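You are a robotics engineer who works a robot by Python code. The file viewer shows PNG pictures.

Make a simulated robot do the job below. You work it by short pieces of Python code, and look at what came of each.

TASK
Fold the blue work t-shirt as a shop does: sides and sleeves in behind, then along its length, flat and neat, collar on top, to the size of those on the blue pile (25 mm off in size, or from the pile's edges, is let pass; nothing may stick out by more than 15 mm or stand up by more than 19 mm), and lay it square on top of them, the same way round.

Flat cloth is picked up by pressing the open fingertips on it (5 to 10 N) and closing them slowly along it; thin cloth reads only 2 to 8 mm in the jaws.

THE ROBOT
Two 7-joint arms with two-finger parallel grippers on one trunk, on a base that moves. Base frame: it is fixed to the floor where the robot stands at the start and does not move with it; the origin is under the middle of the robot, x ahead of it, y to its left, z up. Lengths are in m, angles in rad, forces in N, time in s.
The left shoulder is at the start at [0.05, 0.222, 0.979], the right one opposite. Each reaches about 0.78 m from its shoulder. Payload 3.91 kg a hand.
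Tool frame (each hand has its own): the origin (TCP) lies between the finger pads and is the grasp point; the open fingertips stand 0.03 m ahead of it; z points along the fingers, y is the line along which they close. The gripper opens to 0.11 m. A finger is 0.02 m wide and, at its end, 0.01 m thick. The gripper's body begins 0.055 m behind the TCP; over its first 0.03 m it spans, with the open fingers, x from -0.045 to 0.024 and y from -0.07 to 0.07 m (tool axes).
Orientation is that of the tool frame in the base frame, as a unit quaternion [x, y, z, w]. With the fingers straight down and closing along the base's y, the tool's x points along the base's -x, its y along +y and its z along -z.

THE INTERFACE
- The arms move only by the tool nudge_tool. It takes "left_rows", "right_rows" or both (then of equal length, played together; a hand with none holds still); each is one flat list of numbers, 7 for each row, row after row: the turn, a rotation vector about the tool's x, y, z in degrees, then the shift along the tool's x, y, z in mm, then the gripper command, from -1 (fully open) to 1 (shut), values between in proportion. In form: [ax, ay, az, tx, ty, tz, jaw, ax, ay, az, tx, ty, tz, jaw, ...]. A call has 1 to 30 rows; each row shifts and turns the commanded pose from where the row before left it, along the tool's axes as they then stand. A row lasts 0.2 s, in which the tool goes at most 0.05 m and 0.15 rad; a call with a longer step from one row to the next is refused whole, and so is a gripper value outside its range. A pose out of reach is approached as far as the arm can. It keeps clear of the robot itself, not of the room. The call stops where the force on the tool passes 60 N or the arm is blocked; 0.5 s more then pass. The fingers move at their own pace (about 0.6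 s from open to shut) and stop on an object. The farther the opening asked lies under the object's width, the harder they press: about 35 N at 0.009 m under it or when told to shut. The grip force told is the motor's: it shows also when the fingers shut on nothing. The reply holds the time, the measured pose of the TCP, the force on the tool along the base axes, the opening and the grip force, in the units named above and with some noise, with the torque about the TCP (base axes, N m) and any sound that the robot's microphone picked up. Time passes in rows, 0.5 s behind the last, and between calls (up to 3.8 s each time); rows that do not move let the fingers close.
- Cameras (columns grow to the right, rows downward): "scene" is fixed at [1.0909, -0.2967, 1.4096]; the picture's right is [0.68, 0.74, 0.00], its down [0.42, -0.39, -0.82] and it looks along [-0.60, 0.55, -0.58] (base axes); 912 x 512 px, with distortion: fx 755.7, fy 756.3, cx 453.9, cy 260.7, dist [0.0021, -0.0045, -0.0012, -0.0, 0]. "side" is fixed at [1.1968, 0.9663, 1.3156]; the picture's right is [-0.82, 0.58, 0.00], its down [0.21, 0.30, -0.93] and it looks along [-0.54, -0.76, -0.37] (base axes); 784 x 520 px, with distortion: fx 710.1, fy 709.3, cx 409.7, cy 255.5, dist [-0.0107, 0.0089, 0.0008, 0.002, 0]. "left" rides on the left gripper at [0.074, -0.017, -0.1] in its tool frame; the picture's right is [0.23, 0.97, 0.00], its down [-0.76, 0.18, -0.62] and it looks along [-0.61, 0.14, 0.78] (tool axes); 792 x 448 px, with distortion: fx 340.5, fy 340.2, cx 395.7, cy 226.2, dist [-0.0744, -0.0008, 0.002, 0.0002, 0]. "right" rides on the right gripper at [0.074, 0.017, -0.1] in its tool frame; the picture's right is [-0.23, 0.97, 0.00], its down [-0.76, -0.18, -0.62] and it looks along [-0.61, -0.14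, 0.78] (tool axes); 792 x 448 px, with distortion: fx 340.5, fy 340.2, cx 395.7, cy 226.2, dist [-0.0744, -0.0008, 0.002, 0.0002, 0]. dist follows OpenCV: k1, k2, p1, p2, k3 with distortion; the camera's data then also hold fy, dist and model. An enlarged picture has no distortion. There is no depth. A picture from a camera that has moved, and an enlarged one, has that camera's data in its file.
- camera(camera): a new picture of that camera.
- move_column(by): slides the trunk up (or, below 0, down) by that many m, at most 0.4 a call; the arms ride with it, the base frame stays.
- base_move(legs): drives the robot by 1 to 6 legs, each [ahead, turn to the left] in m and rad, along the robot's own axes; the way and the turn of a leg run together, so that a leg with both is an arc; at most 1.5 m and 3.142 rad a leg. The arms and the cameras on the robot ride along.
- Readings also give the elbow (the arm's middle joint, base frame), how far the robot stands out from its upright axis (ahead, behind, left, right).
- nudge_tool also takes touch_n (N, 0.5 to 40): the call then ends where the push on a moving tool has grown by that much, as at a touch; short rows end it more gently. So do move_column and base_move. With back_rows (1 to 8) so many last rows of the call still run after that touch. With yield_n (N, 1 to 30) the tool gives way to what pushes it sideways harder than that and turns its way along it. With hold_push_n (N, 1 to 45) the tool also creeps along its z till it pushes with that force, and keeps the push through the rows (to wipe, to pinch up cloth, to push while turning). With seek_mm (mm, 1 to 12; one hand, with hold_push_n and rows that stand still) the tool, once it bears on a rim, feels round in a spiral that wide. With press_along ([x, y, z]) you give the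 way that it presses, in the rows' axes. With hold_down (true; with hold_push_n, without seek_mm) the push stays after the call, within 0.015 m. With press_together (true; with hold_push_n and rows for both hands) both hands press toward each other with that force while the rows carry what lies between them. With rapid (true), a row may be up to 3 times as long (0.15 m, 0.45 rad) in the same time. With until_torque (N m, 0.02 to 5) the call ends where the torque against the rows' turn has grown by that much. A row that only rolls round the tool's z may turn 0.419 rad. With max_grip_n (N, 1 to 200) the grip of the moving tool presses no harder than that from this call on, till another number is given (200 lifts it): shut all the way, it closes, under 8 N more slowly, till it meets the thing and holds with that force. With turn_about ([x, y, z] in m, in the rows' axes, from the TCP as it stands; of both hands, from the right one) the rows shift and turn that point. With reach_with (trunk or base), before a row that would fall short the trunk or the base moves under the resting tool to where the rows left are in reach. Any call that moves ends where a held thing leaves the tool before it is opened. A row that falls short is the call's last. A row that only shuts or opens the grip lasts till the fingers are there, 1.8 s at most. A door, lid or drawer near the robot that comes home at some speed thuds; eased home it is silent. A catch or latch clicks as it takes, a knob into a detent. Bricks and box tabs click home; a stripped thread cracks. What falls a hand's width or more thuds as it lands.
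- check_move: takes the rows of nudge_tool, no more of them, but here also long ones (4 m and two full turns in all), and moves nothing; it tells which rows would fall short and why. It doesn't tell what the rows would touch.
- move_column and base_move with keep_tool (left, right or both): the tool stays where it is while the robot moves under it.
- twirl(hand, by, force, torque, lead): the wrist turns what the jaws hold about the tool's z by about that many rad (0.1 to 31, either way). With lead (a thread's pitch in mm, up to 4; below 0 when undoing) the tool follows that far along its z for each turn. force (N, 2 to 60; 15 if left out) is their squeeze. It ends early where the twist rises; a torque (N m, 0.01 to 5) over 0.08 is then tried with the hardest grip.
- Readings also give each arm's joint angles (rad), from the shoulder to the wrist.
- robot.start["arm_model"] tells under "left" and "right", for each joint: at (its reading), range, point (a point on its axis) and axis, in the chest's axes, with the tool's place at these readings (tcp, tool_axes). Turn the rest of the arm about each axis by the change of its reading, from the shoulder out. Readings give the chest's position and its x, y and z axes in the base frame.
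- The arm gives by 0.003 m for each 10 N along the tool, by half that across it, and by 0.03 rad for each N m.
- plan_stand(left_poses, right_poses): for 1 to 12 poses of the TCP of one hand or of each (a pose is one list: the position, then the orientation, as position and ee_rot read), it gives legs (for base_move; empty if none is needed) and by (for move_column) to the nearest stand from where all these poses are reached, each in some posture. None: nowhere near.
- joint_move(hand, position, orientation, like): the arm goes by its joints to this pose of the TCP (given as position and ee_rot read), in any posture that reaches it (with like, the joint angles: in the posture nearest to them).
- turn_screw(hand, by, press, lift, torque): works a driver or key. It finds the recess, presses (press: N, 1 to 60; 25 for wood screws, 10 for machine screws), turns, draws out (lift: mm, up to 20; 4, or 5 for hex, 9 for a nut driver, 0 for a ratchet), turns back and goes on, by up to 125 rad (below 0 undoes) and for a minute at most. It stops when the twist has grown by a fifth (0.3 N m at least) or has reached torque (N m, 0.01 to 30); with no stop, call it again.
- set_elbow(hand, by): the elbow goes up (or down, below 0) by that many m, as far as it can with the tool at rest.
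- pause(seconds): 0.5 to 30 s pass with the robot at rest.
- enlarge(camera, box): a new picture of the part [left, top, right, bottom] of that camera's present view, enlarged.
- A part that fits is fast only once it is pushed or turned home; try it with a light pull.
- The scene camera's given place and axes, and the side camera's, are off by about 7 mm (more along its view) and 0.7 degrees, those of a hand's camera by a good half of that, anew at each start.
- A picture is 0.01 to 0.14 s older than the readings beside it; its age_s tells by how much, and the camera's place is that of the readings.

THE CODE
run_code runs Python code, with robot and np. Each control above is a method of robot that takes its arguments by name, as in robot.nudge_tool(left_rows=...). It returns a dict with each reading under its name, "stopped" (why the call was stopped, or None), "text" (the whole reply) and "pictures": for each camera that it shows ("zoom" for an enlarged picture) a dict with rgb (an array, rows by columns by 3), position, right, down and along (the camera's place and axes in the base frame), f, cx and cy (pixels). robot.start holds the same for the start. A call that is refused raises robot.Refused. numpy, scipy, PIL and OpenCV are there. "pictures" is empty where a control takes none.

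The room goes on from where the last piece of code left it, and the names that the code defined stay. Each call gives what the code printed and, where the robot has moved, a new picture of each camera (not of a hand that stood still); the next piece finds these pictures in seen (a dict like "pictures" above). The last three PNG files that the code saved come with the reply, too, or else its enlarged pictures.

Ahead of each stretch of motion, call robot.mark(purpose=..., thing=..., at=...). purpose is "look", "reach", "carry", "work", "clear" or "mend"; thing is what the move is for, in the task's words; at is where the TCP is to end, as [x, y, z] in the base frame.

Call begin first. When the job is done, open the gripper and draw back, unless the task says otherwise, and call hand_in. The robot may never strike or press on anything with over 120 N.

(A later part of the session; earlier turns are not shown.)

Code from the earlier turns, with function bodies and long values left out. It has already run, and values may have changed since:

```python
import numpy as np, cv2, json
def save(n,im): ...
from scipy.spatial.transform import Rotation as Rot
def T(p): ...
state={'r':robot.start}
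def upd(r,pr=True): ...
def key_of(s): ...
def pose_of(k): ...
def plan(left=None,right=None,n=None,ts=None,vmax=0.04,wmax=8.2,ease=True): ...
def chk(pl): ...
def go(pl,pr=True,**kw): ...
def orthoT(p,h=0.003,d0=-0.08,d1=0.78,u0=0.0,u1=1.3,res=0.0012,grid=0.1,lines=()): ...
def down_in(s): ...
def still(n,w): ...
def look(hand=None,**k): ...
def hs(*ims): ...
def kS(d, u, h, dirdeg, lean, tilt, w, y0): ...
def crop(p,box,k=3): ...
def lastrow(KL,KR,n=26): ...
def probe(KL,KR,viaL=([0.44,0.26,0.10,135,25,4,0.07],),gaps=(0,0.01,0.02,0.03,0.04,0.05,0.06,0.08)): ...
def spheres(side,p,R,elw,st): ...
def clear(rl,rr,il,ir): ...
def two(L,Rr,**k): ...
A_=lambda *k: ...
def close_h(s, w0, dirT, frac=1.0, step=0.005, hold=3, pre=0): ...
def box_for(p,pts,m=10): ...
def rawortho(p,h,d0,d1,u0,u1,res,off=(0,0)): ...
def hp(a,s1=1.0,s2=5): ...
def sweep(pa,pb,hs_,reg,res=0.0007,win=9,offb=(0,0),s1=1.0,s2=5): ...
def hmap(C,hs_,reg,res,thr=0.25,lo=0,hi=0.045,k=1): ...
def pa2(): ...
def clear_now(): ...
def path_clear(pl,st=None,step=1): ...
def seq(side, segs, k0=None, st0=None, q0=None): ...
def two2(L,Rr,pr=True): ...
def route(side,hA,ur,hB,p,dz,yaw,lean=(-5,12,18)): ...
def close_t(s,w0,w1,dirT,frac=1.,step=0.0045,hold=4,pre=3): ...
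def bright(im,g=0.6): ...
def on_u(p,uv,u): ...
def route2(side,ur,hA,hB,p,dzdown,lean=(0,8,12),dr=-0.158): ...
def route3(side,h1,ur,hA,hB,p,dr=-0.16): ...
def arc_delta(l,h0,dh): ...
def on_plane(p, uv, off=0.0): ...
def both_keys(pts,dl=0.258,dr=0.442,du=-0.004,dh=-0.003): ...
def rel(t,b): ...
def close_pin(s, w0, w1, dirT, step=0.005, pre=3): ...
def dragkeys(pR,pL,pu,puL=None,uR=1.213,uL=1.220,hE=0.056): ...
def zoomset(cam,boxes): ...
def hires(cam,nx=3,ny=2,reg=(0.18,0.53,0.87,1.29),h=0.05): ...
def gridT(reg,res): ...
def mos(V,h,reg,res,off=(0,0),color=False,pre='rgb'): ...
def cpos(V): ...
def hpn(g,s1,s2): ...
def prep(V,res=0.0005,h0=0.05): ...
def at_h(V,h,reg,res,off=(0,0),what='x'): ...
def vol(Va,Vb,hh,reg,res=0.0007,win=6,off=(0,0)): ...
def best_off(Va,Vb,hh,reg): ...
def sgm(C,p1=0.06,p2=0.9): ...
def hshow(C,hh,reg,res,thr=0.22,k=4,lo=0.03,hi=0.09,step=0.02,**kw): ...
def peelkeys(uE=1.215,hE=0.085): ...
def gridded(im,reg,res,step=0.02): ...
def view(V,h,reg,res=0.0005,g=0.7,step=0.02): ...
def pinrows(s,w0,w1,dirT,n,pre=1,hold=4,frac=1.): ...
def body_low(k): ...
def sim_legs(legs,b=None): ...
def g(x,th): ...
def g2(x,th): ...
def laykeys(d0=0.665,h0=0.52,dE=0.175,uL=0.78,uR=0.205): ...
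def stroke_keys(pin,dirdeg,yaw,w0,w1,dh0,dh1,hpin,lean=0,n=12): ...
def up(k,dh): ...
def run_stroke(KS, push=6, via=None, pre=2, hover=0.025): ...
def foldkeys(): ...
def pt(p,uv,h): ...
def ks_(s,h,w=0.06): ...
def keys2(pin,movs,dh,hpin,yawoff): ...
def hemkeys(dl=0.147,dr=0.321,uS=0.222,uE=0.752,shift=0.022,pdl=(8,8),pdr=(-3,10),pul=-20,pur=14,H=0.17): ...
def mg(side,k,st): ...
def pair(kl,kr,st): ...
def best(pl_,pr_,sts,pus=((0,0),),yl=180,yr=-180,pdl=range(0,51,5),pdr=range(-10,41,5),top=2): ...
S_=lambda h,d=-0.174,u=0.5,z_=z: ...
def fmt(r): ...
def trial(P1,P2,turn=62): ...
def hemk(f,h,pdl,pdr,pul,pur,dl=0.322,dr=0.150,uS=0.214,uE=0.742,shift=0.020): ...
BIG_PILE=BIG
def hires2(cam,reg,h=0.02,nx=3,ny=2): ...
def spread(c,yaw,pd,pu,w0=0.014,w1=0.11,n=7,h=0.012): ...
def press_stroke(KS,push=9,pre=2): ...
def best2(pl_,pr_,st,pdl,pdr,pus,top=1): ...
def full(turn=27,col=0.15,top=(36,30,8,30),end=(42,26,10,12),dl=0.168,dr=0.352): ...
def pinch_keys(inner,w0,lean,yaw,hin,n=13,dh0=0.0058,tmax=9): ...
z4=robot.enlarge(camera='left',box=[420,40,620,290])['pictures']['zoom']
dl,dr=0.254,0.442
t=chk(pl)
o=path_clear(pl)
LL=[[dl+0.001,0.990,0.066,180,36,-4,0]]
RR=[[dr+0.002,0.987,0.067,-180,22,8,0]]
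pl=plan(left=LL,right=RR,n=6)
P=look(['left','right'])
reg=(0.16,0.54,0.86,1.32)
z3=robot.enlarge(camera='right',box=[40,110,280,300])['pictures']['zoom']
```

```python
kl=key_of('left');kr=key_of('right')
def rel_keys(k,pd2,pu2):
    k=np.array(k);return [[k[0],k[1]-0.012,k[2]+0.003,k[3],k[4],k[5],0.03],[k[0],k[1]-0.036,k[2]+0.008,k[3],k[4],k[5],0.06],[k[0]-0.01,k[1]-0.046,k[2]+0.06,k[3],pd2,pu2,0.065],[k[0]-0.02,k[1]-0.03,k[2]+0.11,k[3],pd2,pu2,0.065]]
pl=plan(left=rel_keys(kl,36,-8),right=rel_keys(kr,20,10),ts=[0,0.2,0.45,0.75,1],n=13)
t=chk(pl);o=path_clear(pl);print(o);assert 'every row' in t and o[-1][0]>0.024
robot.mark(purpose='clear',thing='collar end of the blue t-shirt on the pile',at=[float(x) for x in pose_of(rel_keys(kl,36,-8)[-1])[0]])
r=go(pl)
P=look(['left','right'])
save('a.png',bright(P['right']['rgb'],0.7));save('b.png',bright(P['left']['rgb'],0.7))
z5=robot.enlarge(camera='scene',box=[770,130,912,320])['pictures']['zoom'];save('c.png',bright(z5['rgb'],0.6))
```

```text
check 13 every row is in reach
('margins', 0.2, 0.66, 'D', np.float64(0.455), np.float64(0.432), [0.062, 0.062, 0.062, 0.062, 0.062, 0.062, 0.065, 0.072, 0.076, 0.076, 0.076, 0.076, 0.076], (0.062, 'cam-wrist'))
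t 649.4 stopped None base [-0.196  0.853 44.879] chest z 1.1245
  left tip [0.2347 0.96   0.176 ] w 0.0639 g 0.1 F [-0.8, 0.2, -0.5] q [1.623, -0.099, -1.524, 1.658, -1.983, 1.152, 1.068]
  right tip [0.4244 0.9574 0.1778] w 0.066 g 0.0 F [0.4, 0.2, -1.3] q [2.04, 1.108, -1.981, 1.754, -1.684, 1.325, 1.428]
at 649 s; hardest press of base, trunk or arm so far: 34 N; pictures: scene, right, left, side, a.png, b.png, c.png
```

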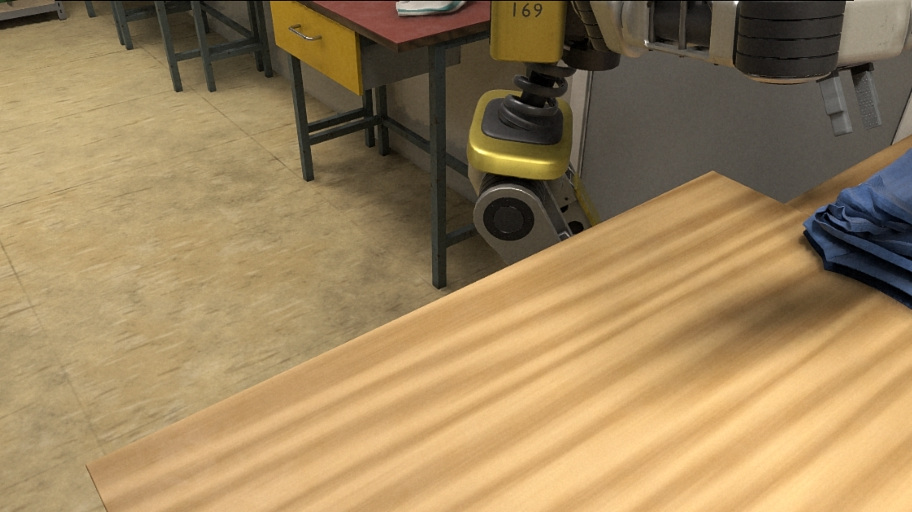

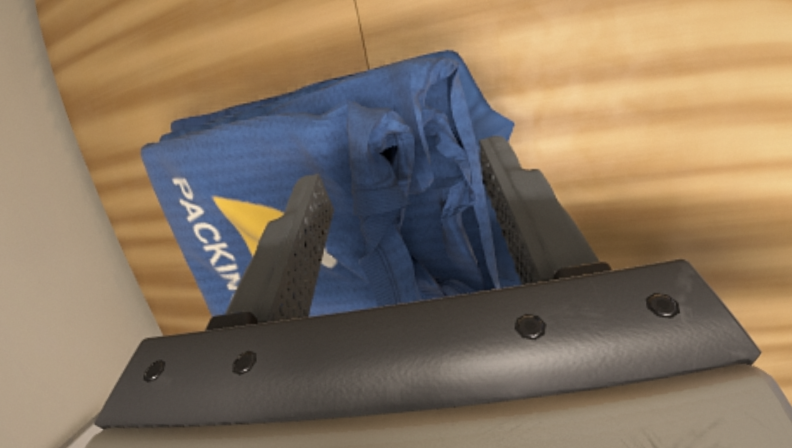

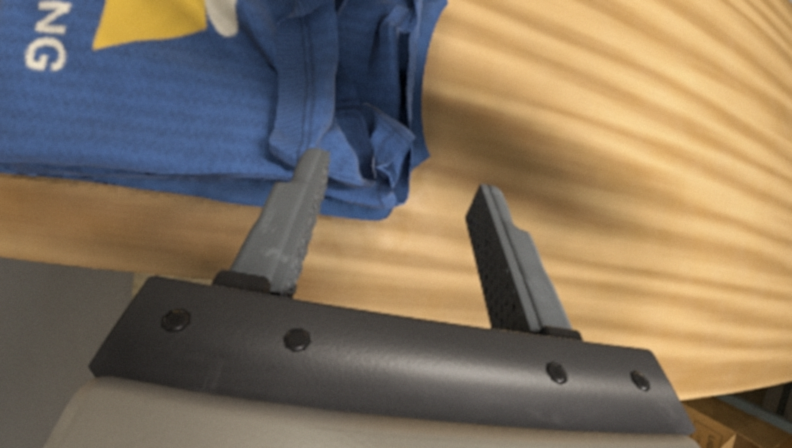

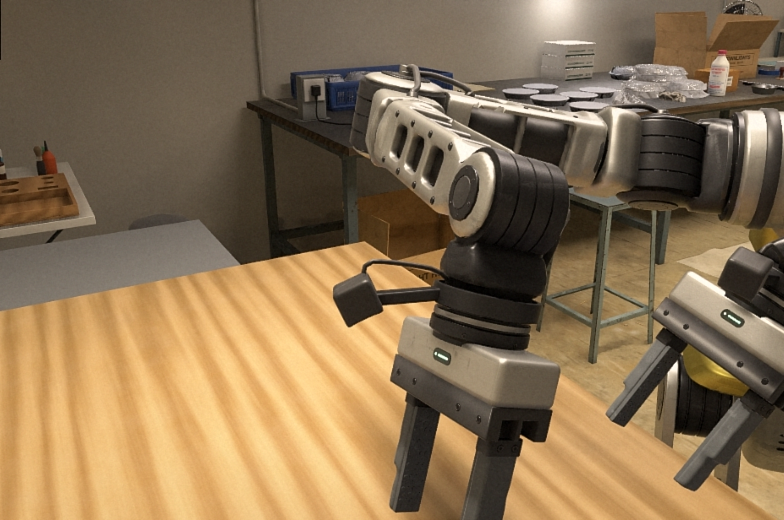

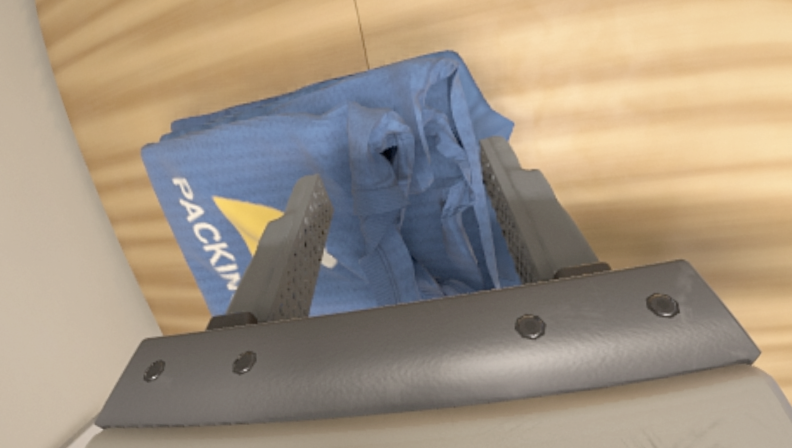

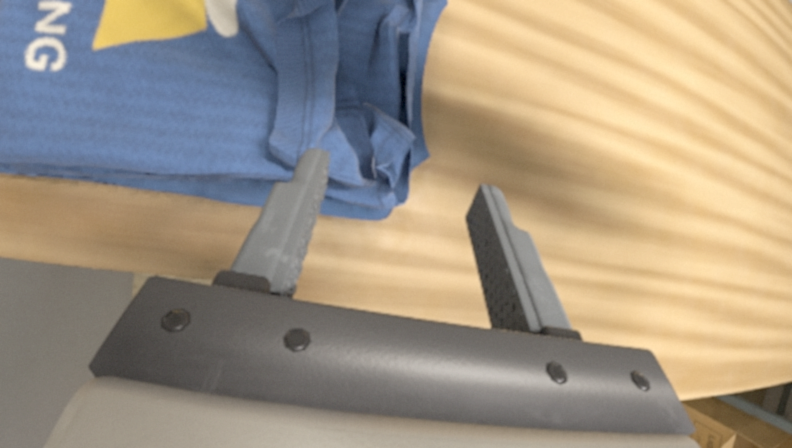

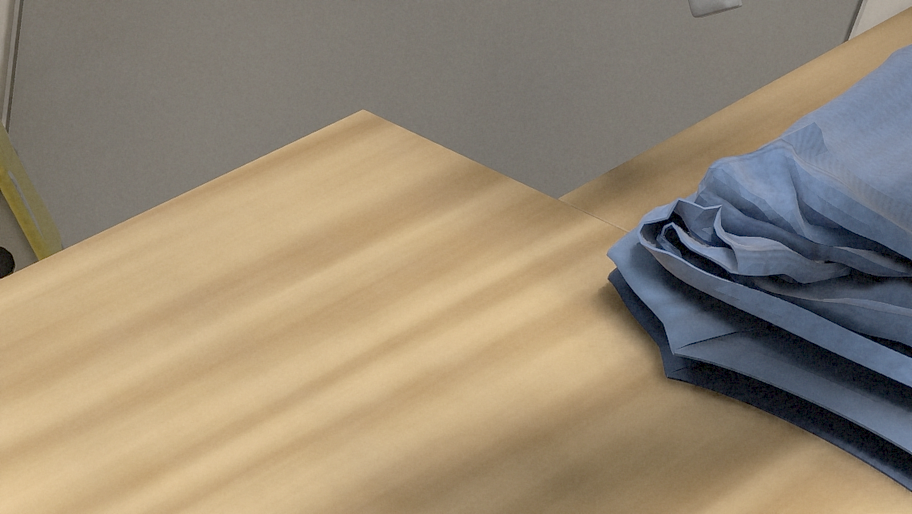

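```python
z3=robot.enlarge(camera='right',box=[270,35,550,310])['pictures']['zoom'];z4=robot.enlarge(camera='left',box=[200,0,480,230])['pictures']['zoom']
save('b.png',bright(z3['rgb'],0.6));save('c.png',bright(z4['rgb'],0.6))
reg=(0.18,0.52,0.86,1.30)
save('a.png',hs(*[gridded(bright(orthoT(P[c],0.062,*reg,res=0.0007,grid=0),0.7),reg,0.0007,0.04) for c in['right','left']]))
```

```text
at 649 s; hardest press of base, trunk or arm so far: 34 N; pictures: b.png, c.png, a.png
```

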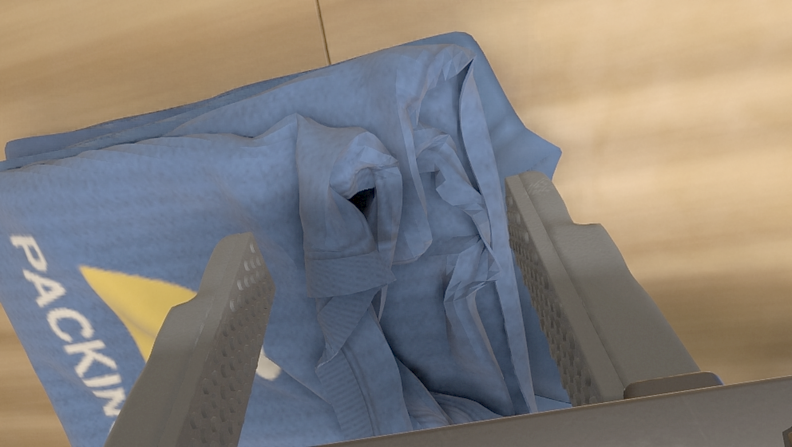

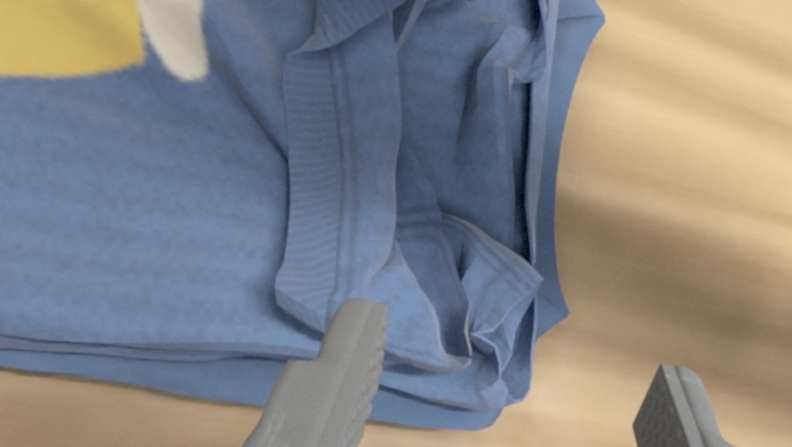

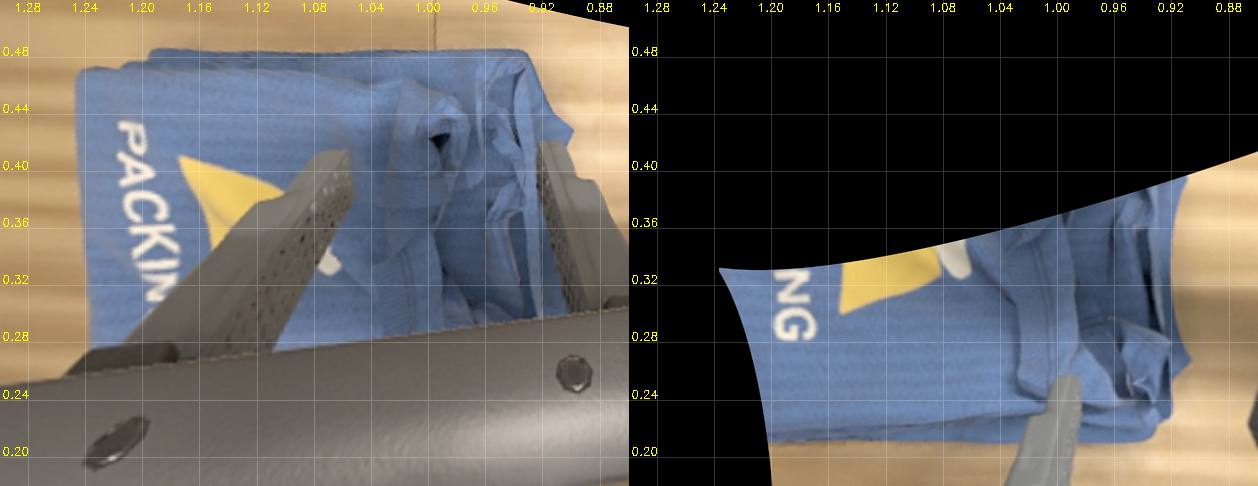

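```python
lg=[[0.078,float(np.radians(-33))]];s=sim_legs(lg);print(s[-1].round(3),s[:,3].min().round(4))
PIN=[0.347,1.185,0.05,270,0,-12,0.11];BR0=[0.347,1.075,0.062,-90,0,22,0.10];BR1=[0.347,0.885,0.056,-90,0,10,0.11]
iL=[0.28,1.12,0.17,215,28,-2,0.09];iR=[0.38,0.97,0.17,-140,10,16,0.085]
a,b=two2([('arm',[iL]),('keep',(0.078,-33)),('arm',[up(PIN,0.06),PIN]),('arm',[PIN]),('arm',[PIN])],[('arm',[iR]),('keep',(0.078,-33)),('arm',[up(BR0,0.06),up(BR0,0.02)]),('arm',[BR0]),('arm',[BR1])])
for r_ in(a,b):
    if r_['ok']:
        els=[T(Rot.from_euler('z',st[2]).as_matrix()@e+np.array([st[0],st[1],st[3]])) for e,st in zip(r_['el'],r_['ss'])];print(np.round(els[-1],2),np.max(els,0).round(2),r_['q'][-1].round(2))
```

```text
[-0.128  0.89  11.879  0.005] 0.0046
   L 0.33 [0.50 0.38j2] [0.30 0.33j4] [0.49 0.73j3] [0.49 0.73j3] [0.49 0.73j3]
   R 0.55 [0.39 0.66j6] [0.44 0.66j6] [0.49 0.56j2] [0.49 0.55j2] [0.42 0.76j6]
   clr 0.077body-body 0.077body-body 0.054flange-cam 0.049flange-cam 0.199body-cam
[0.08 1.33 0.33] [0.08 1.37 0.37] [ 1.61  0.65 -1.83  1.31 -1.28  1.26  1.95]
[0.25 0.58 0.32] [0.28 0.72 0.38] [ 1.56  0.62 -1.73  1.69 -1.54  1.25 -0.3 ]
at 649 s; hardest press of base, trunk or arm so far: 34 N; pictures: none, as the robot has not moved
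```

```python
lg=[[0.012,float(np.radians(-27))],[0.058,float(np.radians(-10))]];s=sim_legs(lg);print(s[-1].round(3),s[:,3].min().round(4))
iL=[0.315,1.06,0.17,215,24,-2,0.09];iR=[0.41,0.89,0.17,-140,10,16,0.085]
a,b=two2([('arm',[iL]),('keep',(0.012,-27)),('keep',(0.058,-10)),('arm',[up(PIN,0.06),PIN]),('arm',[PIN]),('arm',[PIN])],[('arm',[iR]),('keep',(0.012,-27)),('keep',(0.058,-10)),('arm',[up(BR0,0.06),up(BR0,0.02)]),('arm',[BR0]),('arm',[BR1])])
for r_ in(a,b):
    if r_['ok']:
        els=np.array([T(Rot.from_euler('z',st[2]).as_matrix()@e+np.array([st[0],st[1],st[3]])) for e,st in zip(r_['el'],r_['ss'])]);print(np.round(els[-1],2),els[els[:,1].argmax()].round(2),r_['q'][-1].round(2))
print(T(np.array(state['r']['left_elbow'])).round(3))
```

```text
[-0.13   0.872  7.879  0.015] 0.0152
   L 0.1 [0.55 0.10j2] [0.44 0.81j6] [0.34 0.47j4] [0.48 0.72j3] [0.48 0.72j3] [0.48 0.72j3]
   R 0.38 [0.39 0.58j3] [0.48 0.68j6] [0.46 0.68j6] [0.52 0.38j2] [0.52 0.38j2] [0.44 0.76j6]
   clr 0.088body-body 0.088body-body 0.088body-body 0.054flange-cam 0.049flange-cam 0.199body-cam
[0.08 1.33 0.33] [0.06 1.33 0.38] [ 1.62  0.8  -1.84  1.37 -1.29  1.26  1.94]
[0.24 0.58 0.32] [0.24 0.73 0.28] [ 1.56  0.46 -1.72  1.57 -1.52  1.25 -0.33]
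[-0.072  1.217  0.34 ]
at 649 s; hardest press of base, trunk or arm so far: 34 N; pictures: none, as the robot has not moved
```

```python
iL=[0.31,1.06,0.17,215,26,-2,0.09]
pl=plan(left=[iL],right=[iR]);t=chk(pl);o=path_clear(pl);print(o[:6],o[-1]);assert 'every row' in t and o[-1][0]>0.03
robot.mark(purpose='reach',thing='blue t-shirt on the pile, to smooth its collar forward',at=[float(x) for x in pose_of(PIN)[0]])
r=go(pl,pr=False);assert not r['stopped']
r=robot.base_move(legs=lg,keep_tool='both');upd(r);print('elbow',T(np.array(r['left_elbow'])).round(3));assert not r['stopped']
pl=plan(left=[[0.335,1.15,0.15,250,10,-9,0.105],up(PIN,0.06)],right=[[0.37,0.99,0.15,-108,4,20,0.095],up(BR0,0.06)]);t=chk(pl);o=path_clear(pl);print(o[:6],o[-1]);assert 'every row' in t and o[-1][0]>0.03
r=go(pl);print('elbow',T(np.array(r['left_elbow'])).round(3))
P=look(['left','right'])
reg=(0.18,0.52,0.86,1.30)
save('a.png',hs(*[gridded(bright(orthoT(P[c],0.062,*reg,res=0.0007,grid=0),0.7),reg,0.0007,0.04) for c in['right','left']]))
```

```text
check 7 every row is in reach
('margins', 0.15, 0.59, 'D', np.float64(0.533), np.float64(0.404)) (0.076, 'body-body')
t 658.6 stopped None base [-0.125  0.873  7.58 ] chest z 1.1276
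  left tip [0.3104 1.0589 0.169 ] w 0.0911 g 0.0 F [-0.5, 0.6, 1.3] q [1.6, 0.796, -1.461, 2.107, -1.892, 1.463, 1.794]
  right tip [0.4101 0.8886 0.1699] w 0.0862 g 0.0 F [-0.9, -0.1, 0.1] q [1.876, 0.459, -1.845, 1.497, -1.33, 1.131, 0.433]
elbow [0.087 1.324 0.335]
check 12 every row is in reach
('margins', 0.63, 0.39, 'D', np.float64(0.47), np.float64(0.515)) (0.049, 'flange-cam')
t 661.3 stopped None base [-0.125  0.873  7.58 ] chest z 1.1276
  left tip [0.3468 1.1851 0.1102] w 0.1094 g 0.0 F [-0.3, 0.6, -1.7] q [1.463, 0.834, -1.405, 1.407, -1.471, 1.559, 2.012]
  right tip [0.3471 1.075  0.1215] w 0.0992 g 0.0 F [-0.7, 0.3, 0.5] q [1.651, -0.028, -1.705, 1.112, -1.307, 1.119, -0.344]
elbow [0.078 1.331 0.307]
at 661 s; hardest press of base, trunk or arm so far: 34 N; pictures: scene, right, left, side, a.png
```

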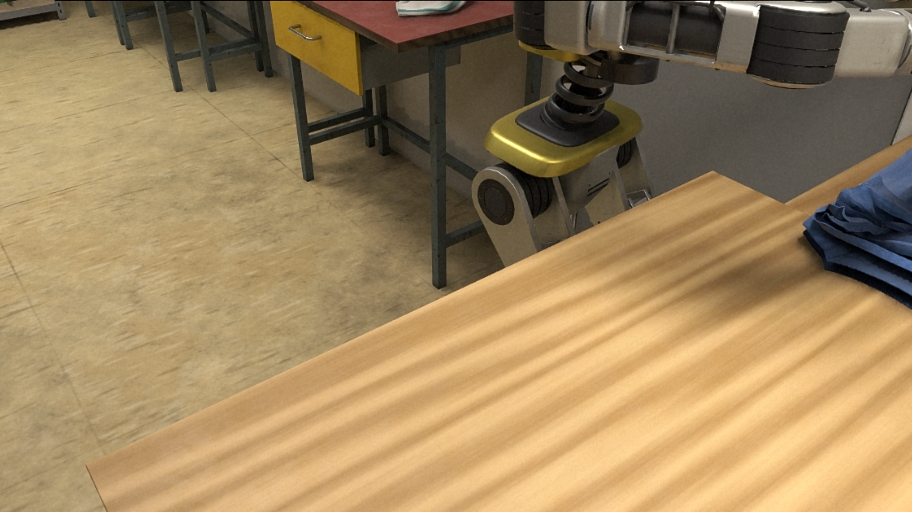

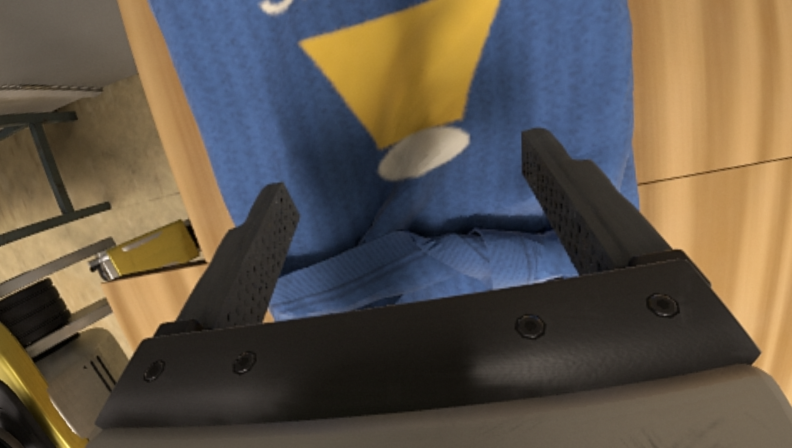

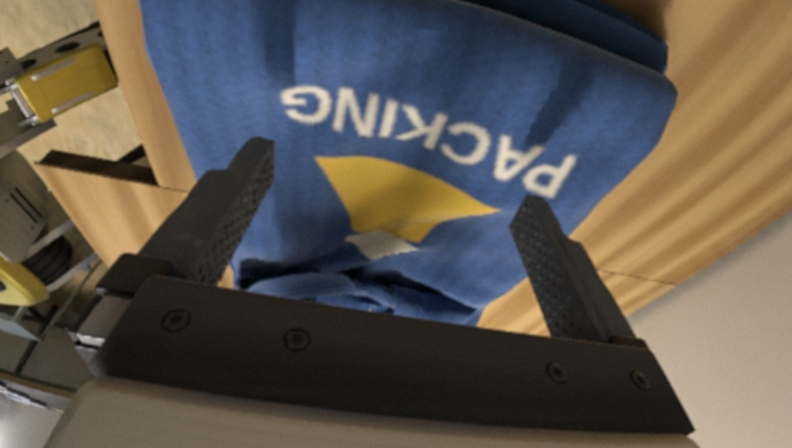

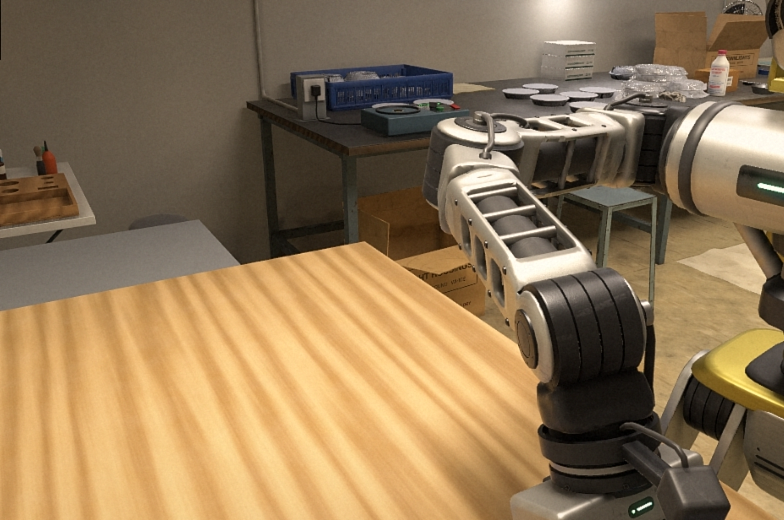

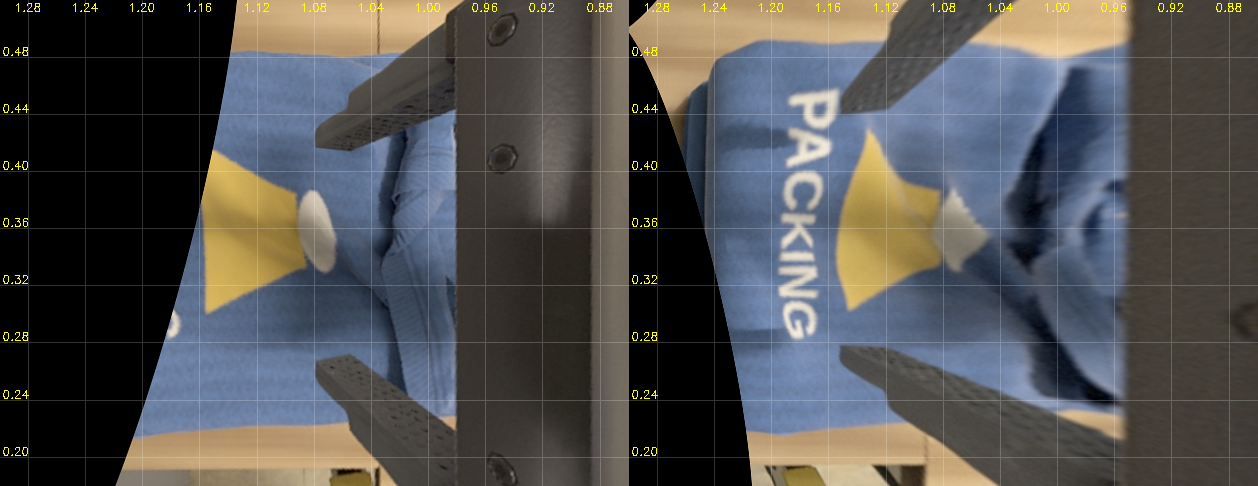

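```python
PIN=[0.345,1.213,0.054,270,0,-10,0.11];BR0=[0.352,1.10,0.061,-90,0,22,0.10]
pl=plan(left=[up(PIN,0.035),PIN],right=[up(BR0,0.04),up(BR0,0.025)],ts=[0,0.5,1],n=7);t=chk(pl);o=path_clear(pl);print(o[:6],o[-1]);assert 'every row' in t and o[-1][0]>0.03
robot.mark(purpose='work',thing='smooth the collar of the blue t-shirt forward',at=[float(x) for x in pose_of([0.352,0.885,0.056,-90,0,10,0])[0]])
r=go(pl,pr=False)
r=robot.nudge_tool(left_rows=still(4,0.11),hold_push_n=8,press_along=[float(x) for x in down_in('left')],hold_down=True);upd(r)
hp_=key_of('left')[2]-0.0017-0.0075;print('pile top about',hp_)
KK=[[0.352,1.09,hp_+0.0195,-90,0,22,0.10],[0.352,1.04,hp_+0.019,-90,0,19,0.105],[0.352,0.985,hp_+0.018,-90,0,15,0.11]]
pl=plan(right=KK,ts=[0,0.25,0.62,1],n=14);t=chk(pl);assert 'every row' in t
r=go(pl)
P=look(['left','right'])
z5=robot.enlarge(camera='scene',box=[770,130,912,320])['pictures']['zoom'];save('c.png',bright(z5['rgb'],0.6))
```

```text
check 7 every row is in reach
('margins', 0.68, 0.28, 'D', np.float64(0.478), np.float64(0.537)) (0.048, 'flange-cam')
t 664.0 stopped None base [-0.125  0.873  7.58 ] chest z 1.1276
  left tip [0.3453 1.2123 0.0506] w 0.1094 g 0.3 F [-1.5, -0.1, 3.9] q [1.36, 0.855, -1.438, 1.356, -1.534, 1.452, 1.922]
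  right tip [0.3519 1.1004 0.0867] w 0.0992 g 0.0 F [-0.3, 1.2, 0.3] q [1.576, -0.143, -1.73, 0.944, -1.328, 1.087, -0.401]
pile top about 0.0413618685391066
check 14 every row is in reach
t 667.3 stopped None base [-0.125  0.873  7.58 ] chest z 1.1273
  left tip [0.3452 1.212  0.0493] w 0.1094 g 0.1 F [-2.1, -0.3, 7.4] q [1.36, 0.855, -1.44, 1.356, -1.532, 1.449, 1.92]
  right tip [0.352  0.9848 0.0593] w 0.1091 g 0.0 F [-0.5, 3.6, 1.0] q [1.621, 0.169, -1.836, 1.321, -1.363, 1.084, -0.339]
at 667 s; hardest press of base, trunk or arm so far: 34 N; pictures: scene, right, left, side, c.png
```

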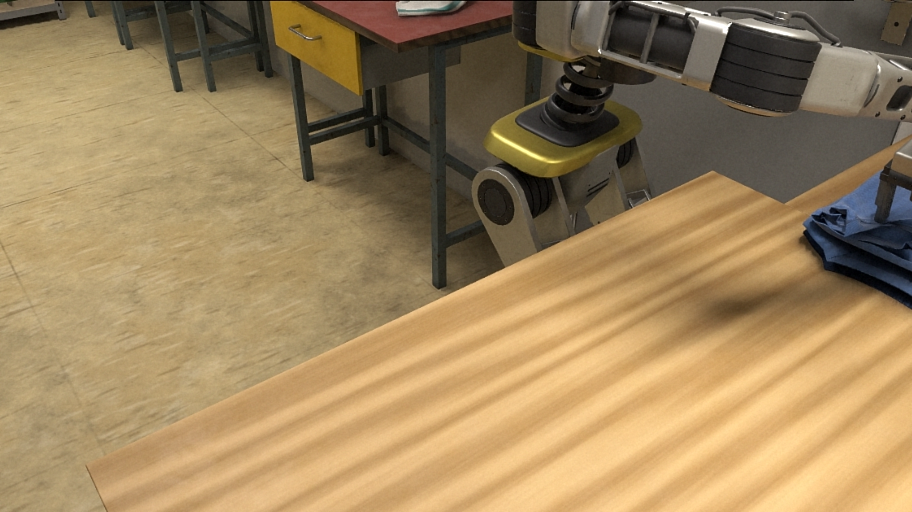

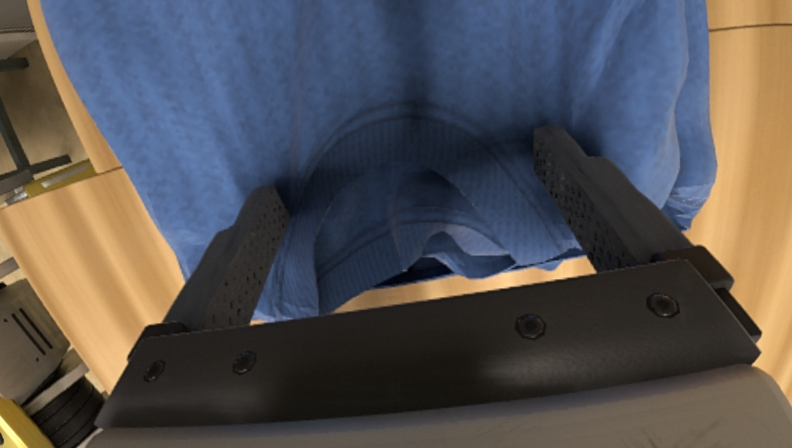

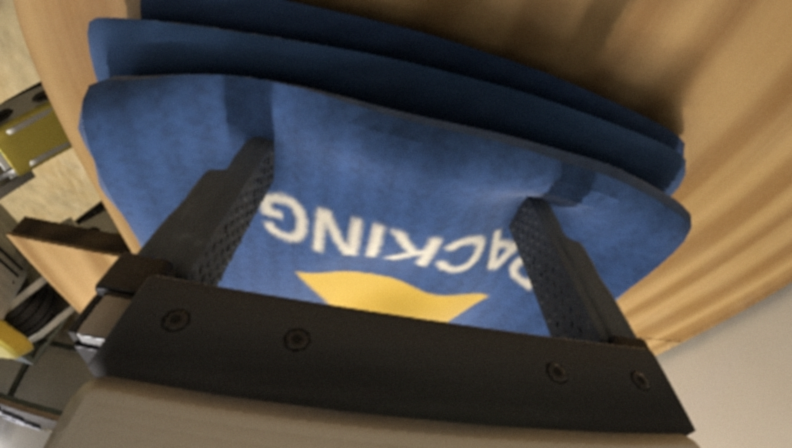

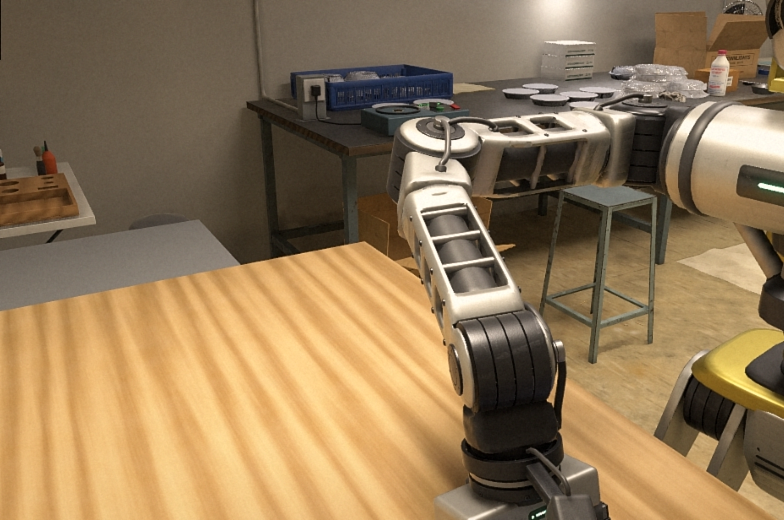

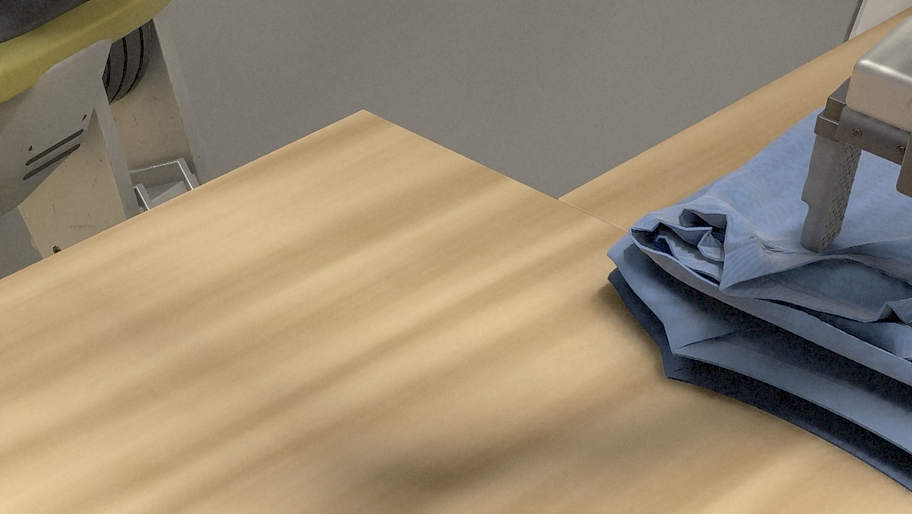

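```python
KK=[[0.351,0.94,0.0565,-90,0,12,0.11],[0.350,0.885,0.053,-90,0,10,0.11],[0.350,0.872,0.10,-90,0,14,0.11],[0.35,0.89,0.15,-90,0,18,0.11]]
pl=plan(right=KK,ts=[0,0.27,0.6,0.8,1],n=15);t=chk(pl);assert 'every row' in t
r=go(pl)
P=look(['left','right'])
z5=robot.enlarge(camera='scene',box=[780,150,912,320])['pictures']['zoom'];save('c.png',bright(z5['rgb'],0.6))
z3=robot.enlarge(camera='right',box=[170,30,640,330])['pictures']['zoom'];save('b.png',bright(z3['rgb'],0.6))
reg=(0.18,0.52,0.86,1.30)
save('a.png',hs(*[gridded(bright(orthoT(P[c],0.058,*reg,res=0.0007,grid=0),0.7),reg,0.0007,0.04) for c in['right','left']]))
```

```text
check 15 every row is in reach
t 671.7 stopped None base [-0.125  0.873  7.58 ] chest z 1.1282
  left tip [0.3454 1.2123 0.0492] w 0.1094 g 0.0 F [-2.6, -0.4, 8.4] q [1.358, 0.853, -1.442, 1.353, -1.532, 1.447, 1.918]
  right tip [0.35   0.8902 0.1502] w 0.1091 g 0.1 F [-1.6, 1.5, -1.4] q [1.794, 0.517, -1.77, 1.616, -1.264, 1.192, -0.398]
at 672 s; hardest press of base, trunk or arm so far: 34 N; pictures: scene, right, side, c.png, b.png, a.png
```

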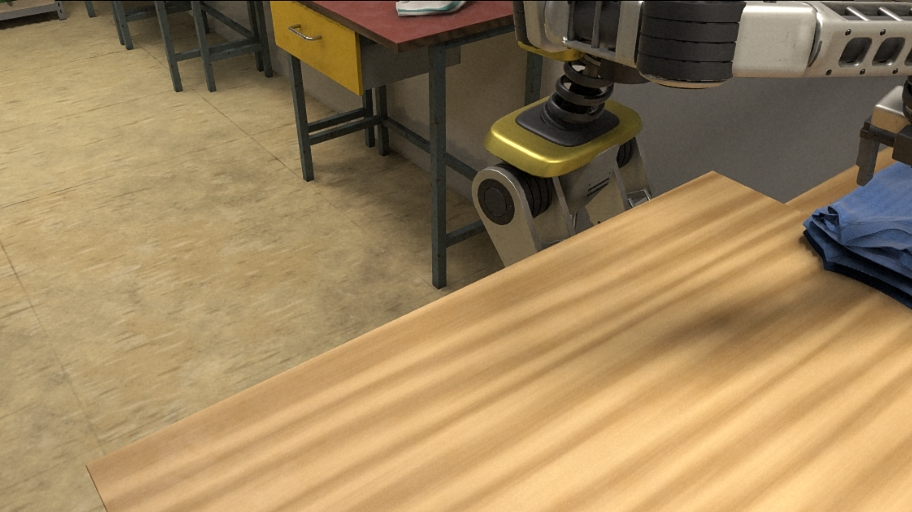

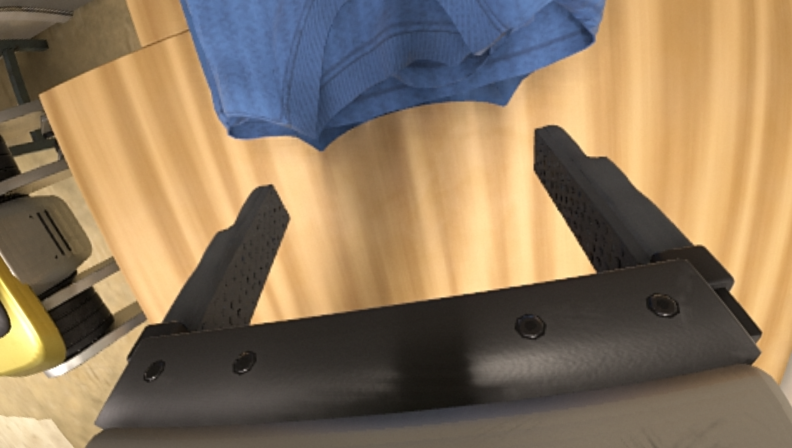

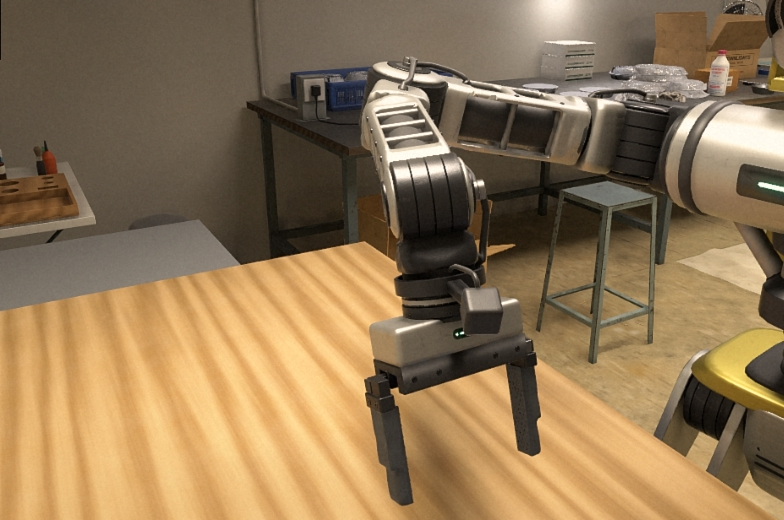

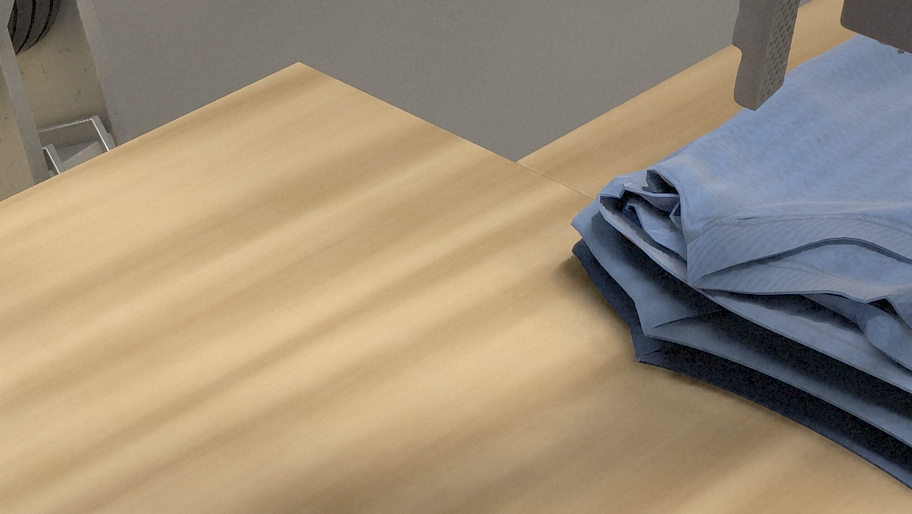

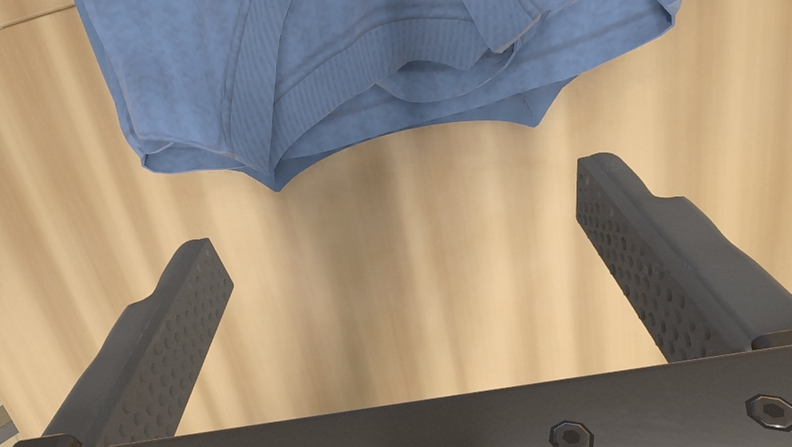

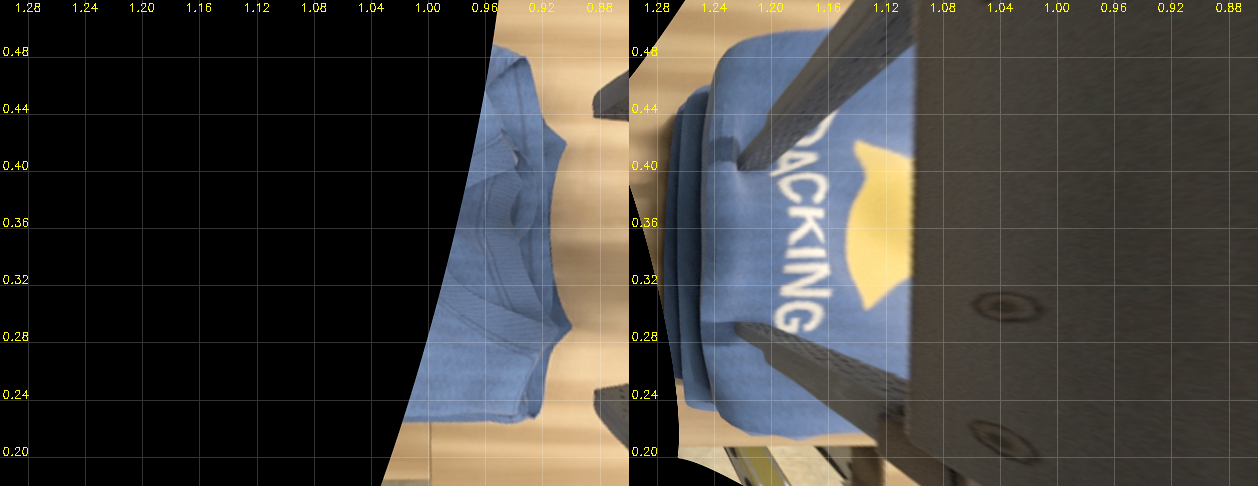

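```python
kk=[0.385,1.04,0.21,-90,0,24,0.10]
pl=plan(right=[kk],vmax=0.03);t=chk(pl);o=path_clear(pl);print(o[:6],o[-1]);assert 'every row' in t and o[-1][0]>0.03
robot.mark(purpose='reach',thing='far shoulder of the blue t-shirt',at=[float(x) for x in pose_of([0.42,1.10,0.06,-90,0,24,0])[0]])
r=go(pl)
P=look(['left','right'])
z3=robot.enlarge(camera='right',box=[170,0,620,290])['pictures']['zoom'];save('b.png',bright(z3['rgb'],0.6))
reg=(0.18,0.52,0.86,1.20)
save('a.png',gridded(bright(orthoT(z3,0.062,*reg,res=0.0005,grid=0),0.7),reg,0.0005,0.02))
```

```text
check 7 every row is in reach
('margins', 0.72, 0.46, 'D', np.float64(0.479), np.float64(0.527)) (0.143, 'wrist-cam')
t 673.4 stopped None base [-0.125  0.873  7.58 ] chest z 1.1282
  left tip [0.3454 1.2123 0.0492] w 0.1094 g 0.0 F [-2.4, 0.2, 7.7] q [1.358, 0.853, -1.442, 1.353, -1.532, 1.447, 1.918]
  right tip [0.3851 1.0402 0.2103] w 0.1008 g 0.0 F [-2.6, 1.1, 0.6] q [1.78, 0.042, -1.634, 1.016, -1.171, 1.264, -0.489]
at 673 s; hardest press of base, trunk or arm so far: 34 N; pictures: scene, right, side, b.png, a.png
```

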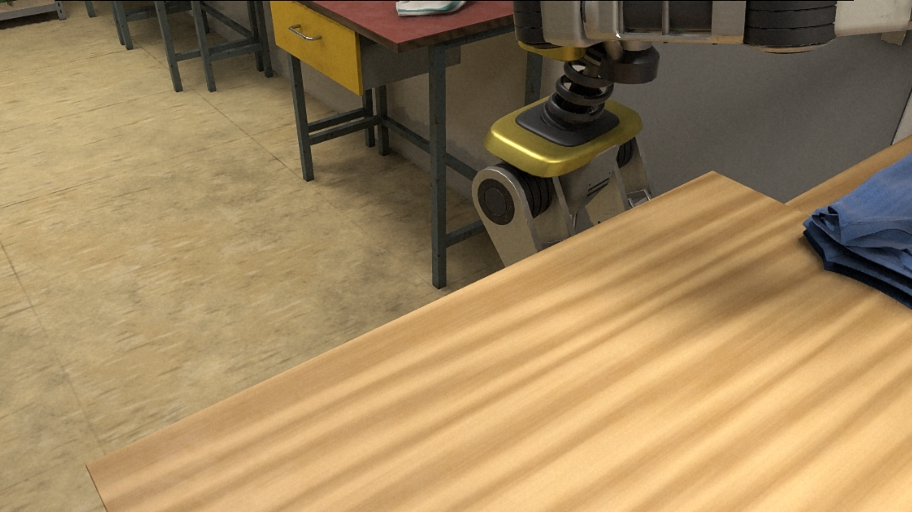

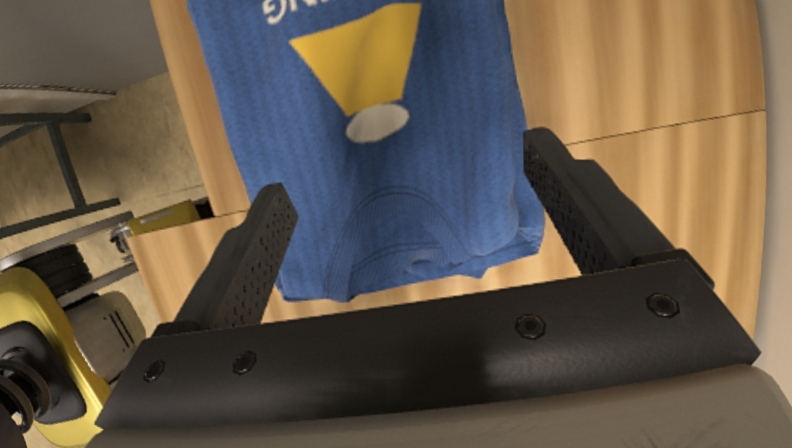

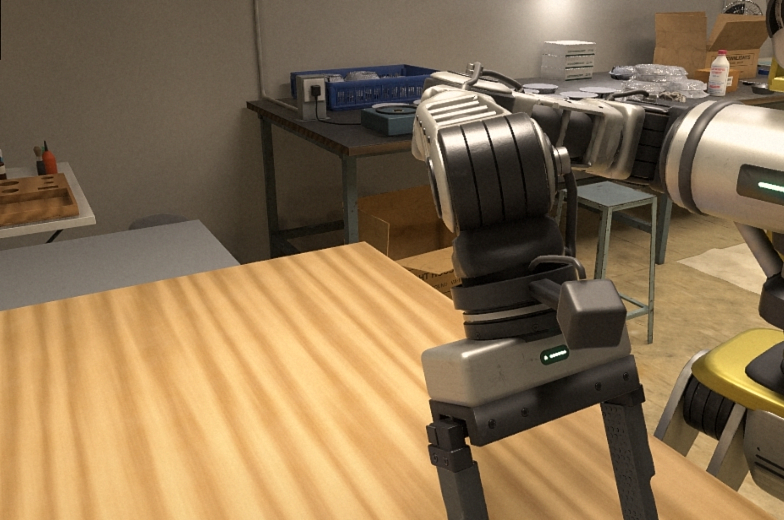

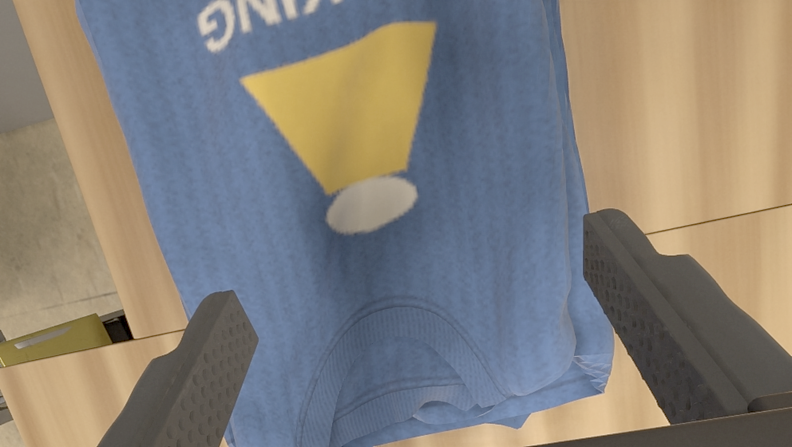

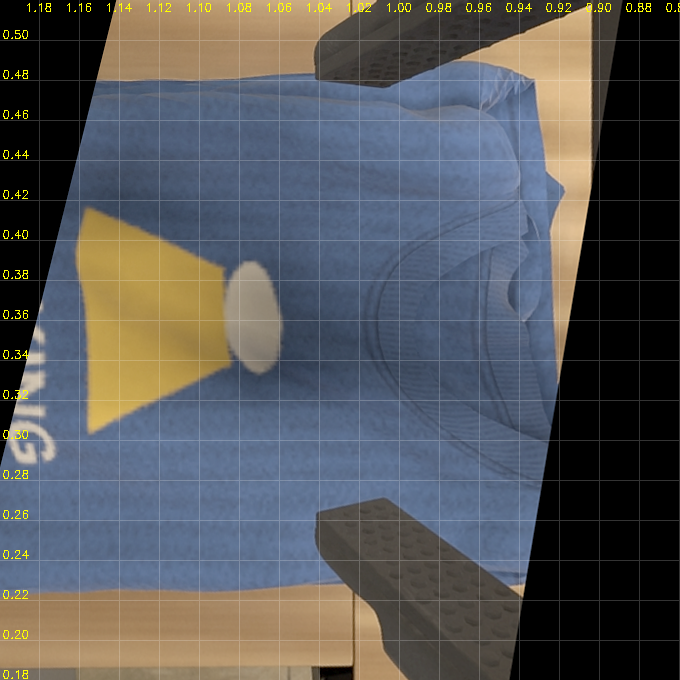

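```python
BIG=BIG_PILE
regP=(0.19,0.51,0.87,1.28)
V1=hires2('right',regP,h=0.06);prep(V1,h0=0.06)
VS=hires2('scene',regP,h=0.06,nx=1,ny=2);prep(VS,h0=0.06)
VL=hires2('left',regP,h=0.06);prep(VL,h0=0.06)
z3=robot.enlarge(camera='right',box=[395,175,560,295])['pictures']['zoom'];save('b.png',bright(z3['rgb'],0.6))
z5=robot.enlarge(camera='scene',box=[796,180,912,290])['pictures']['zoom'];save('c.png',bright(z5['rgb'],0.55))
```

```text
at 673 s; hardest press of base, trunk or arm so far: 34 N; pictures: b.png, c.png
```

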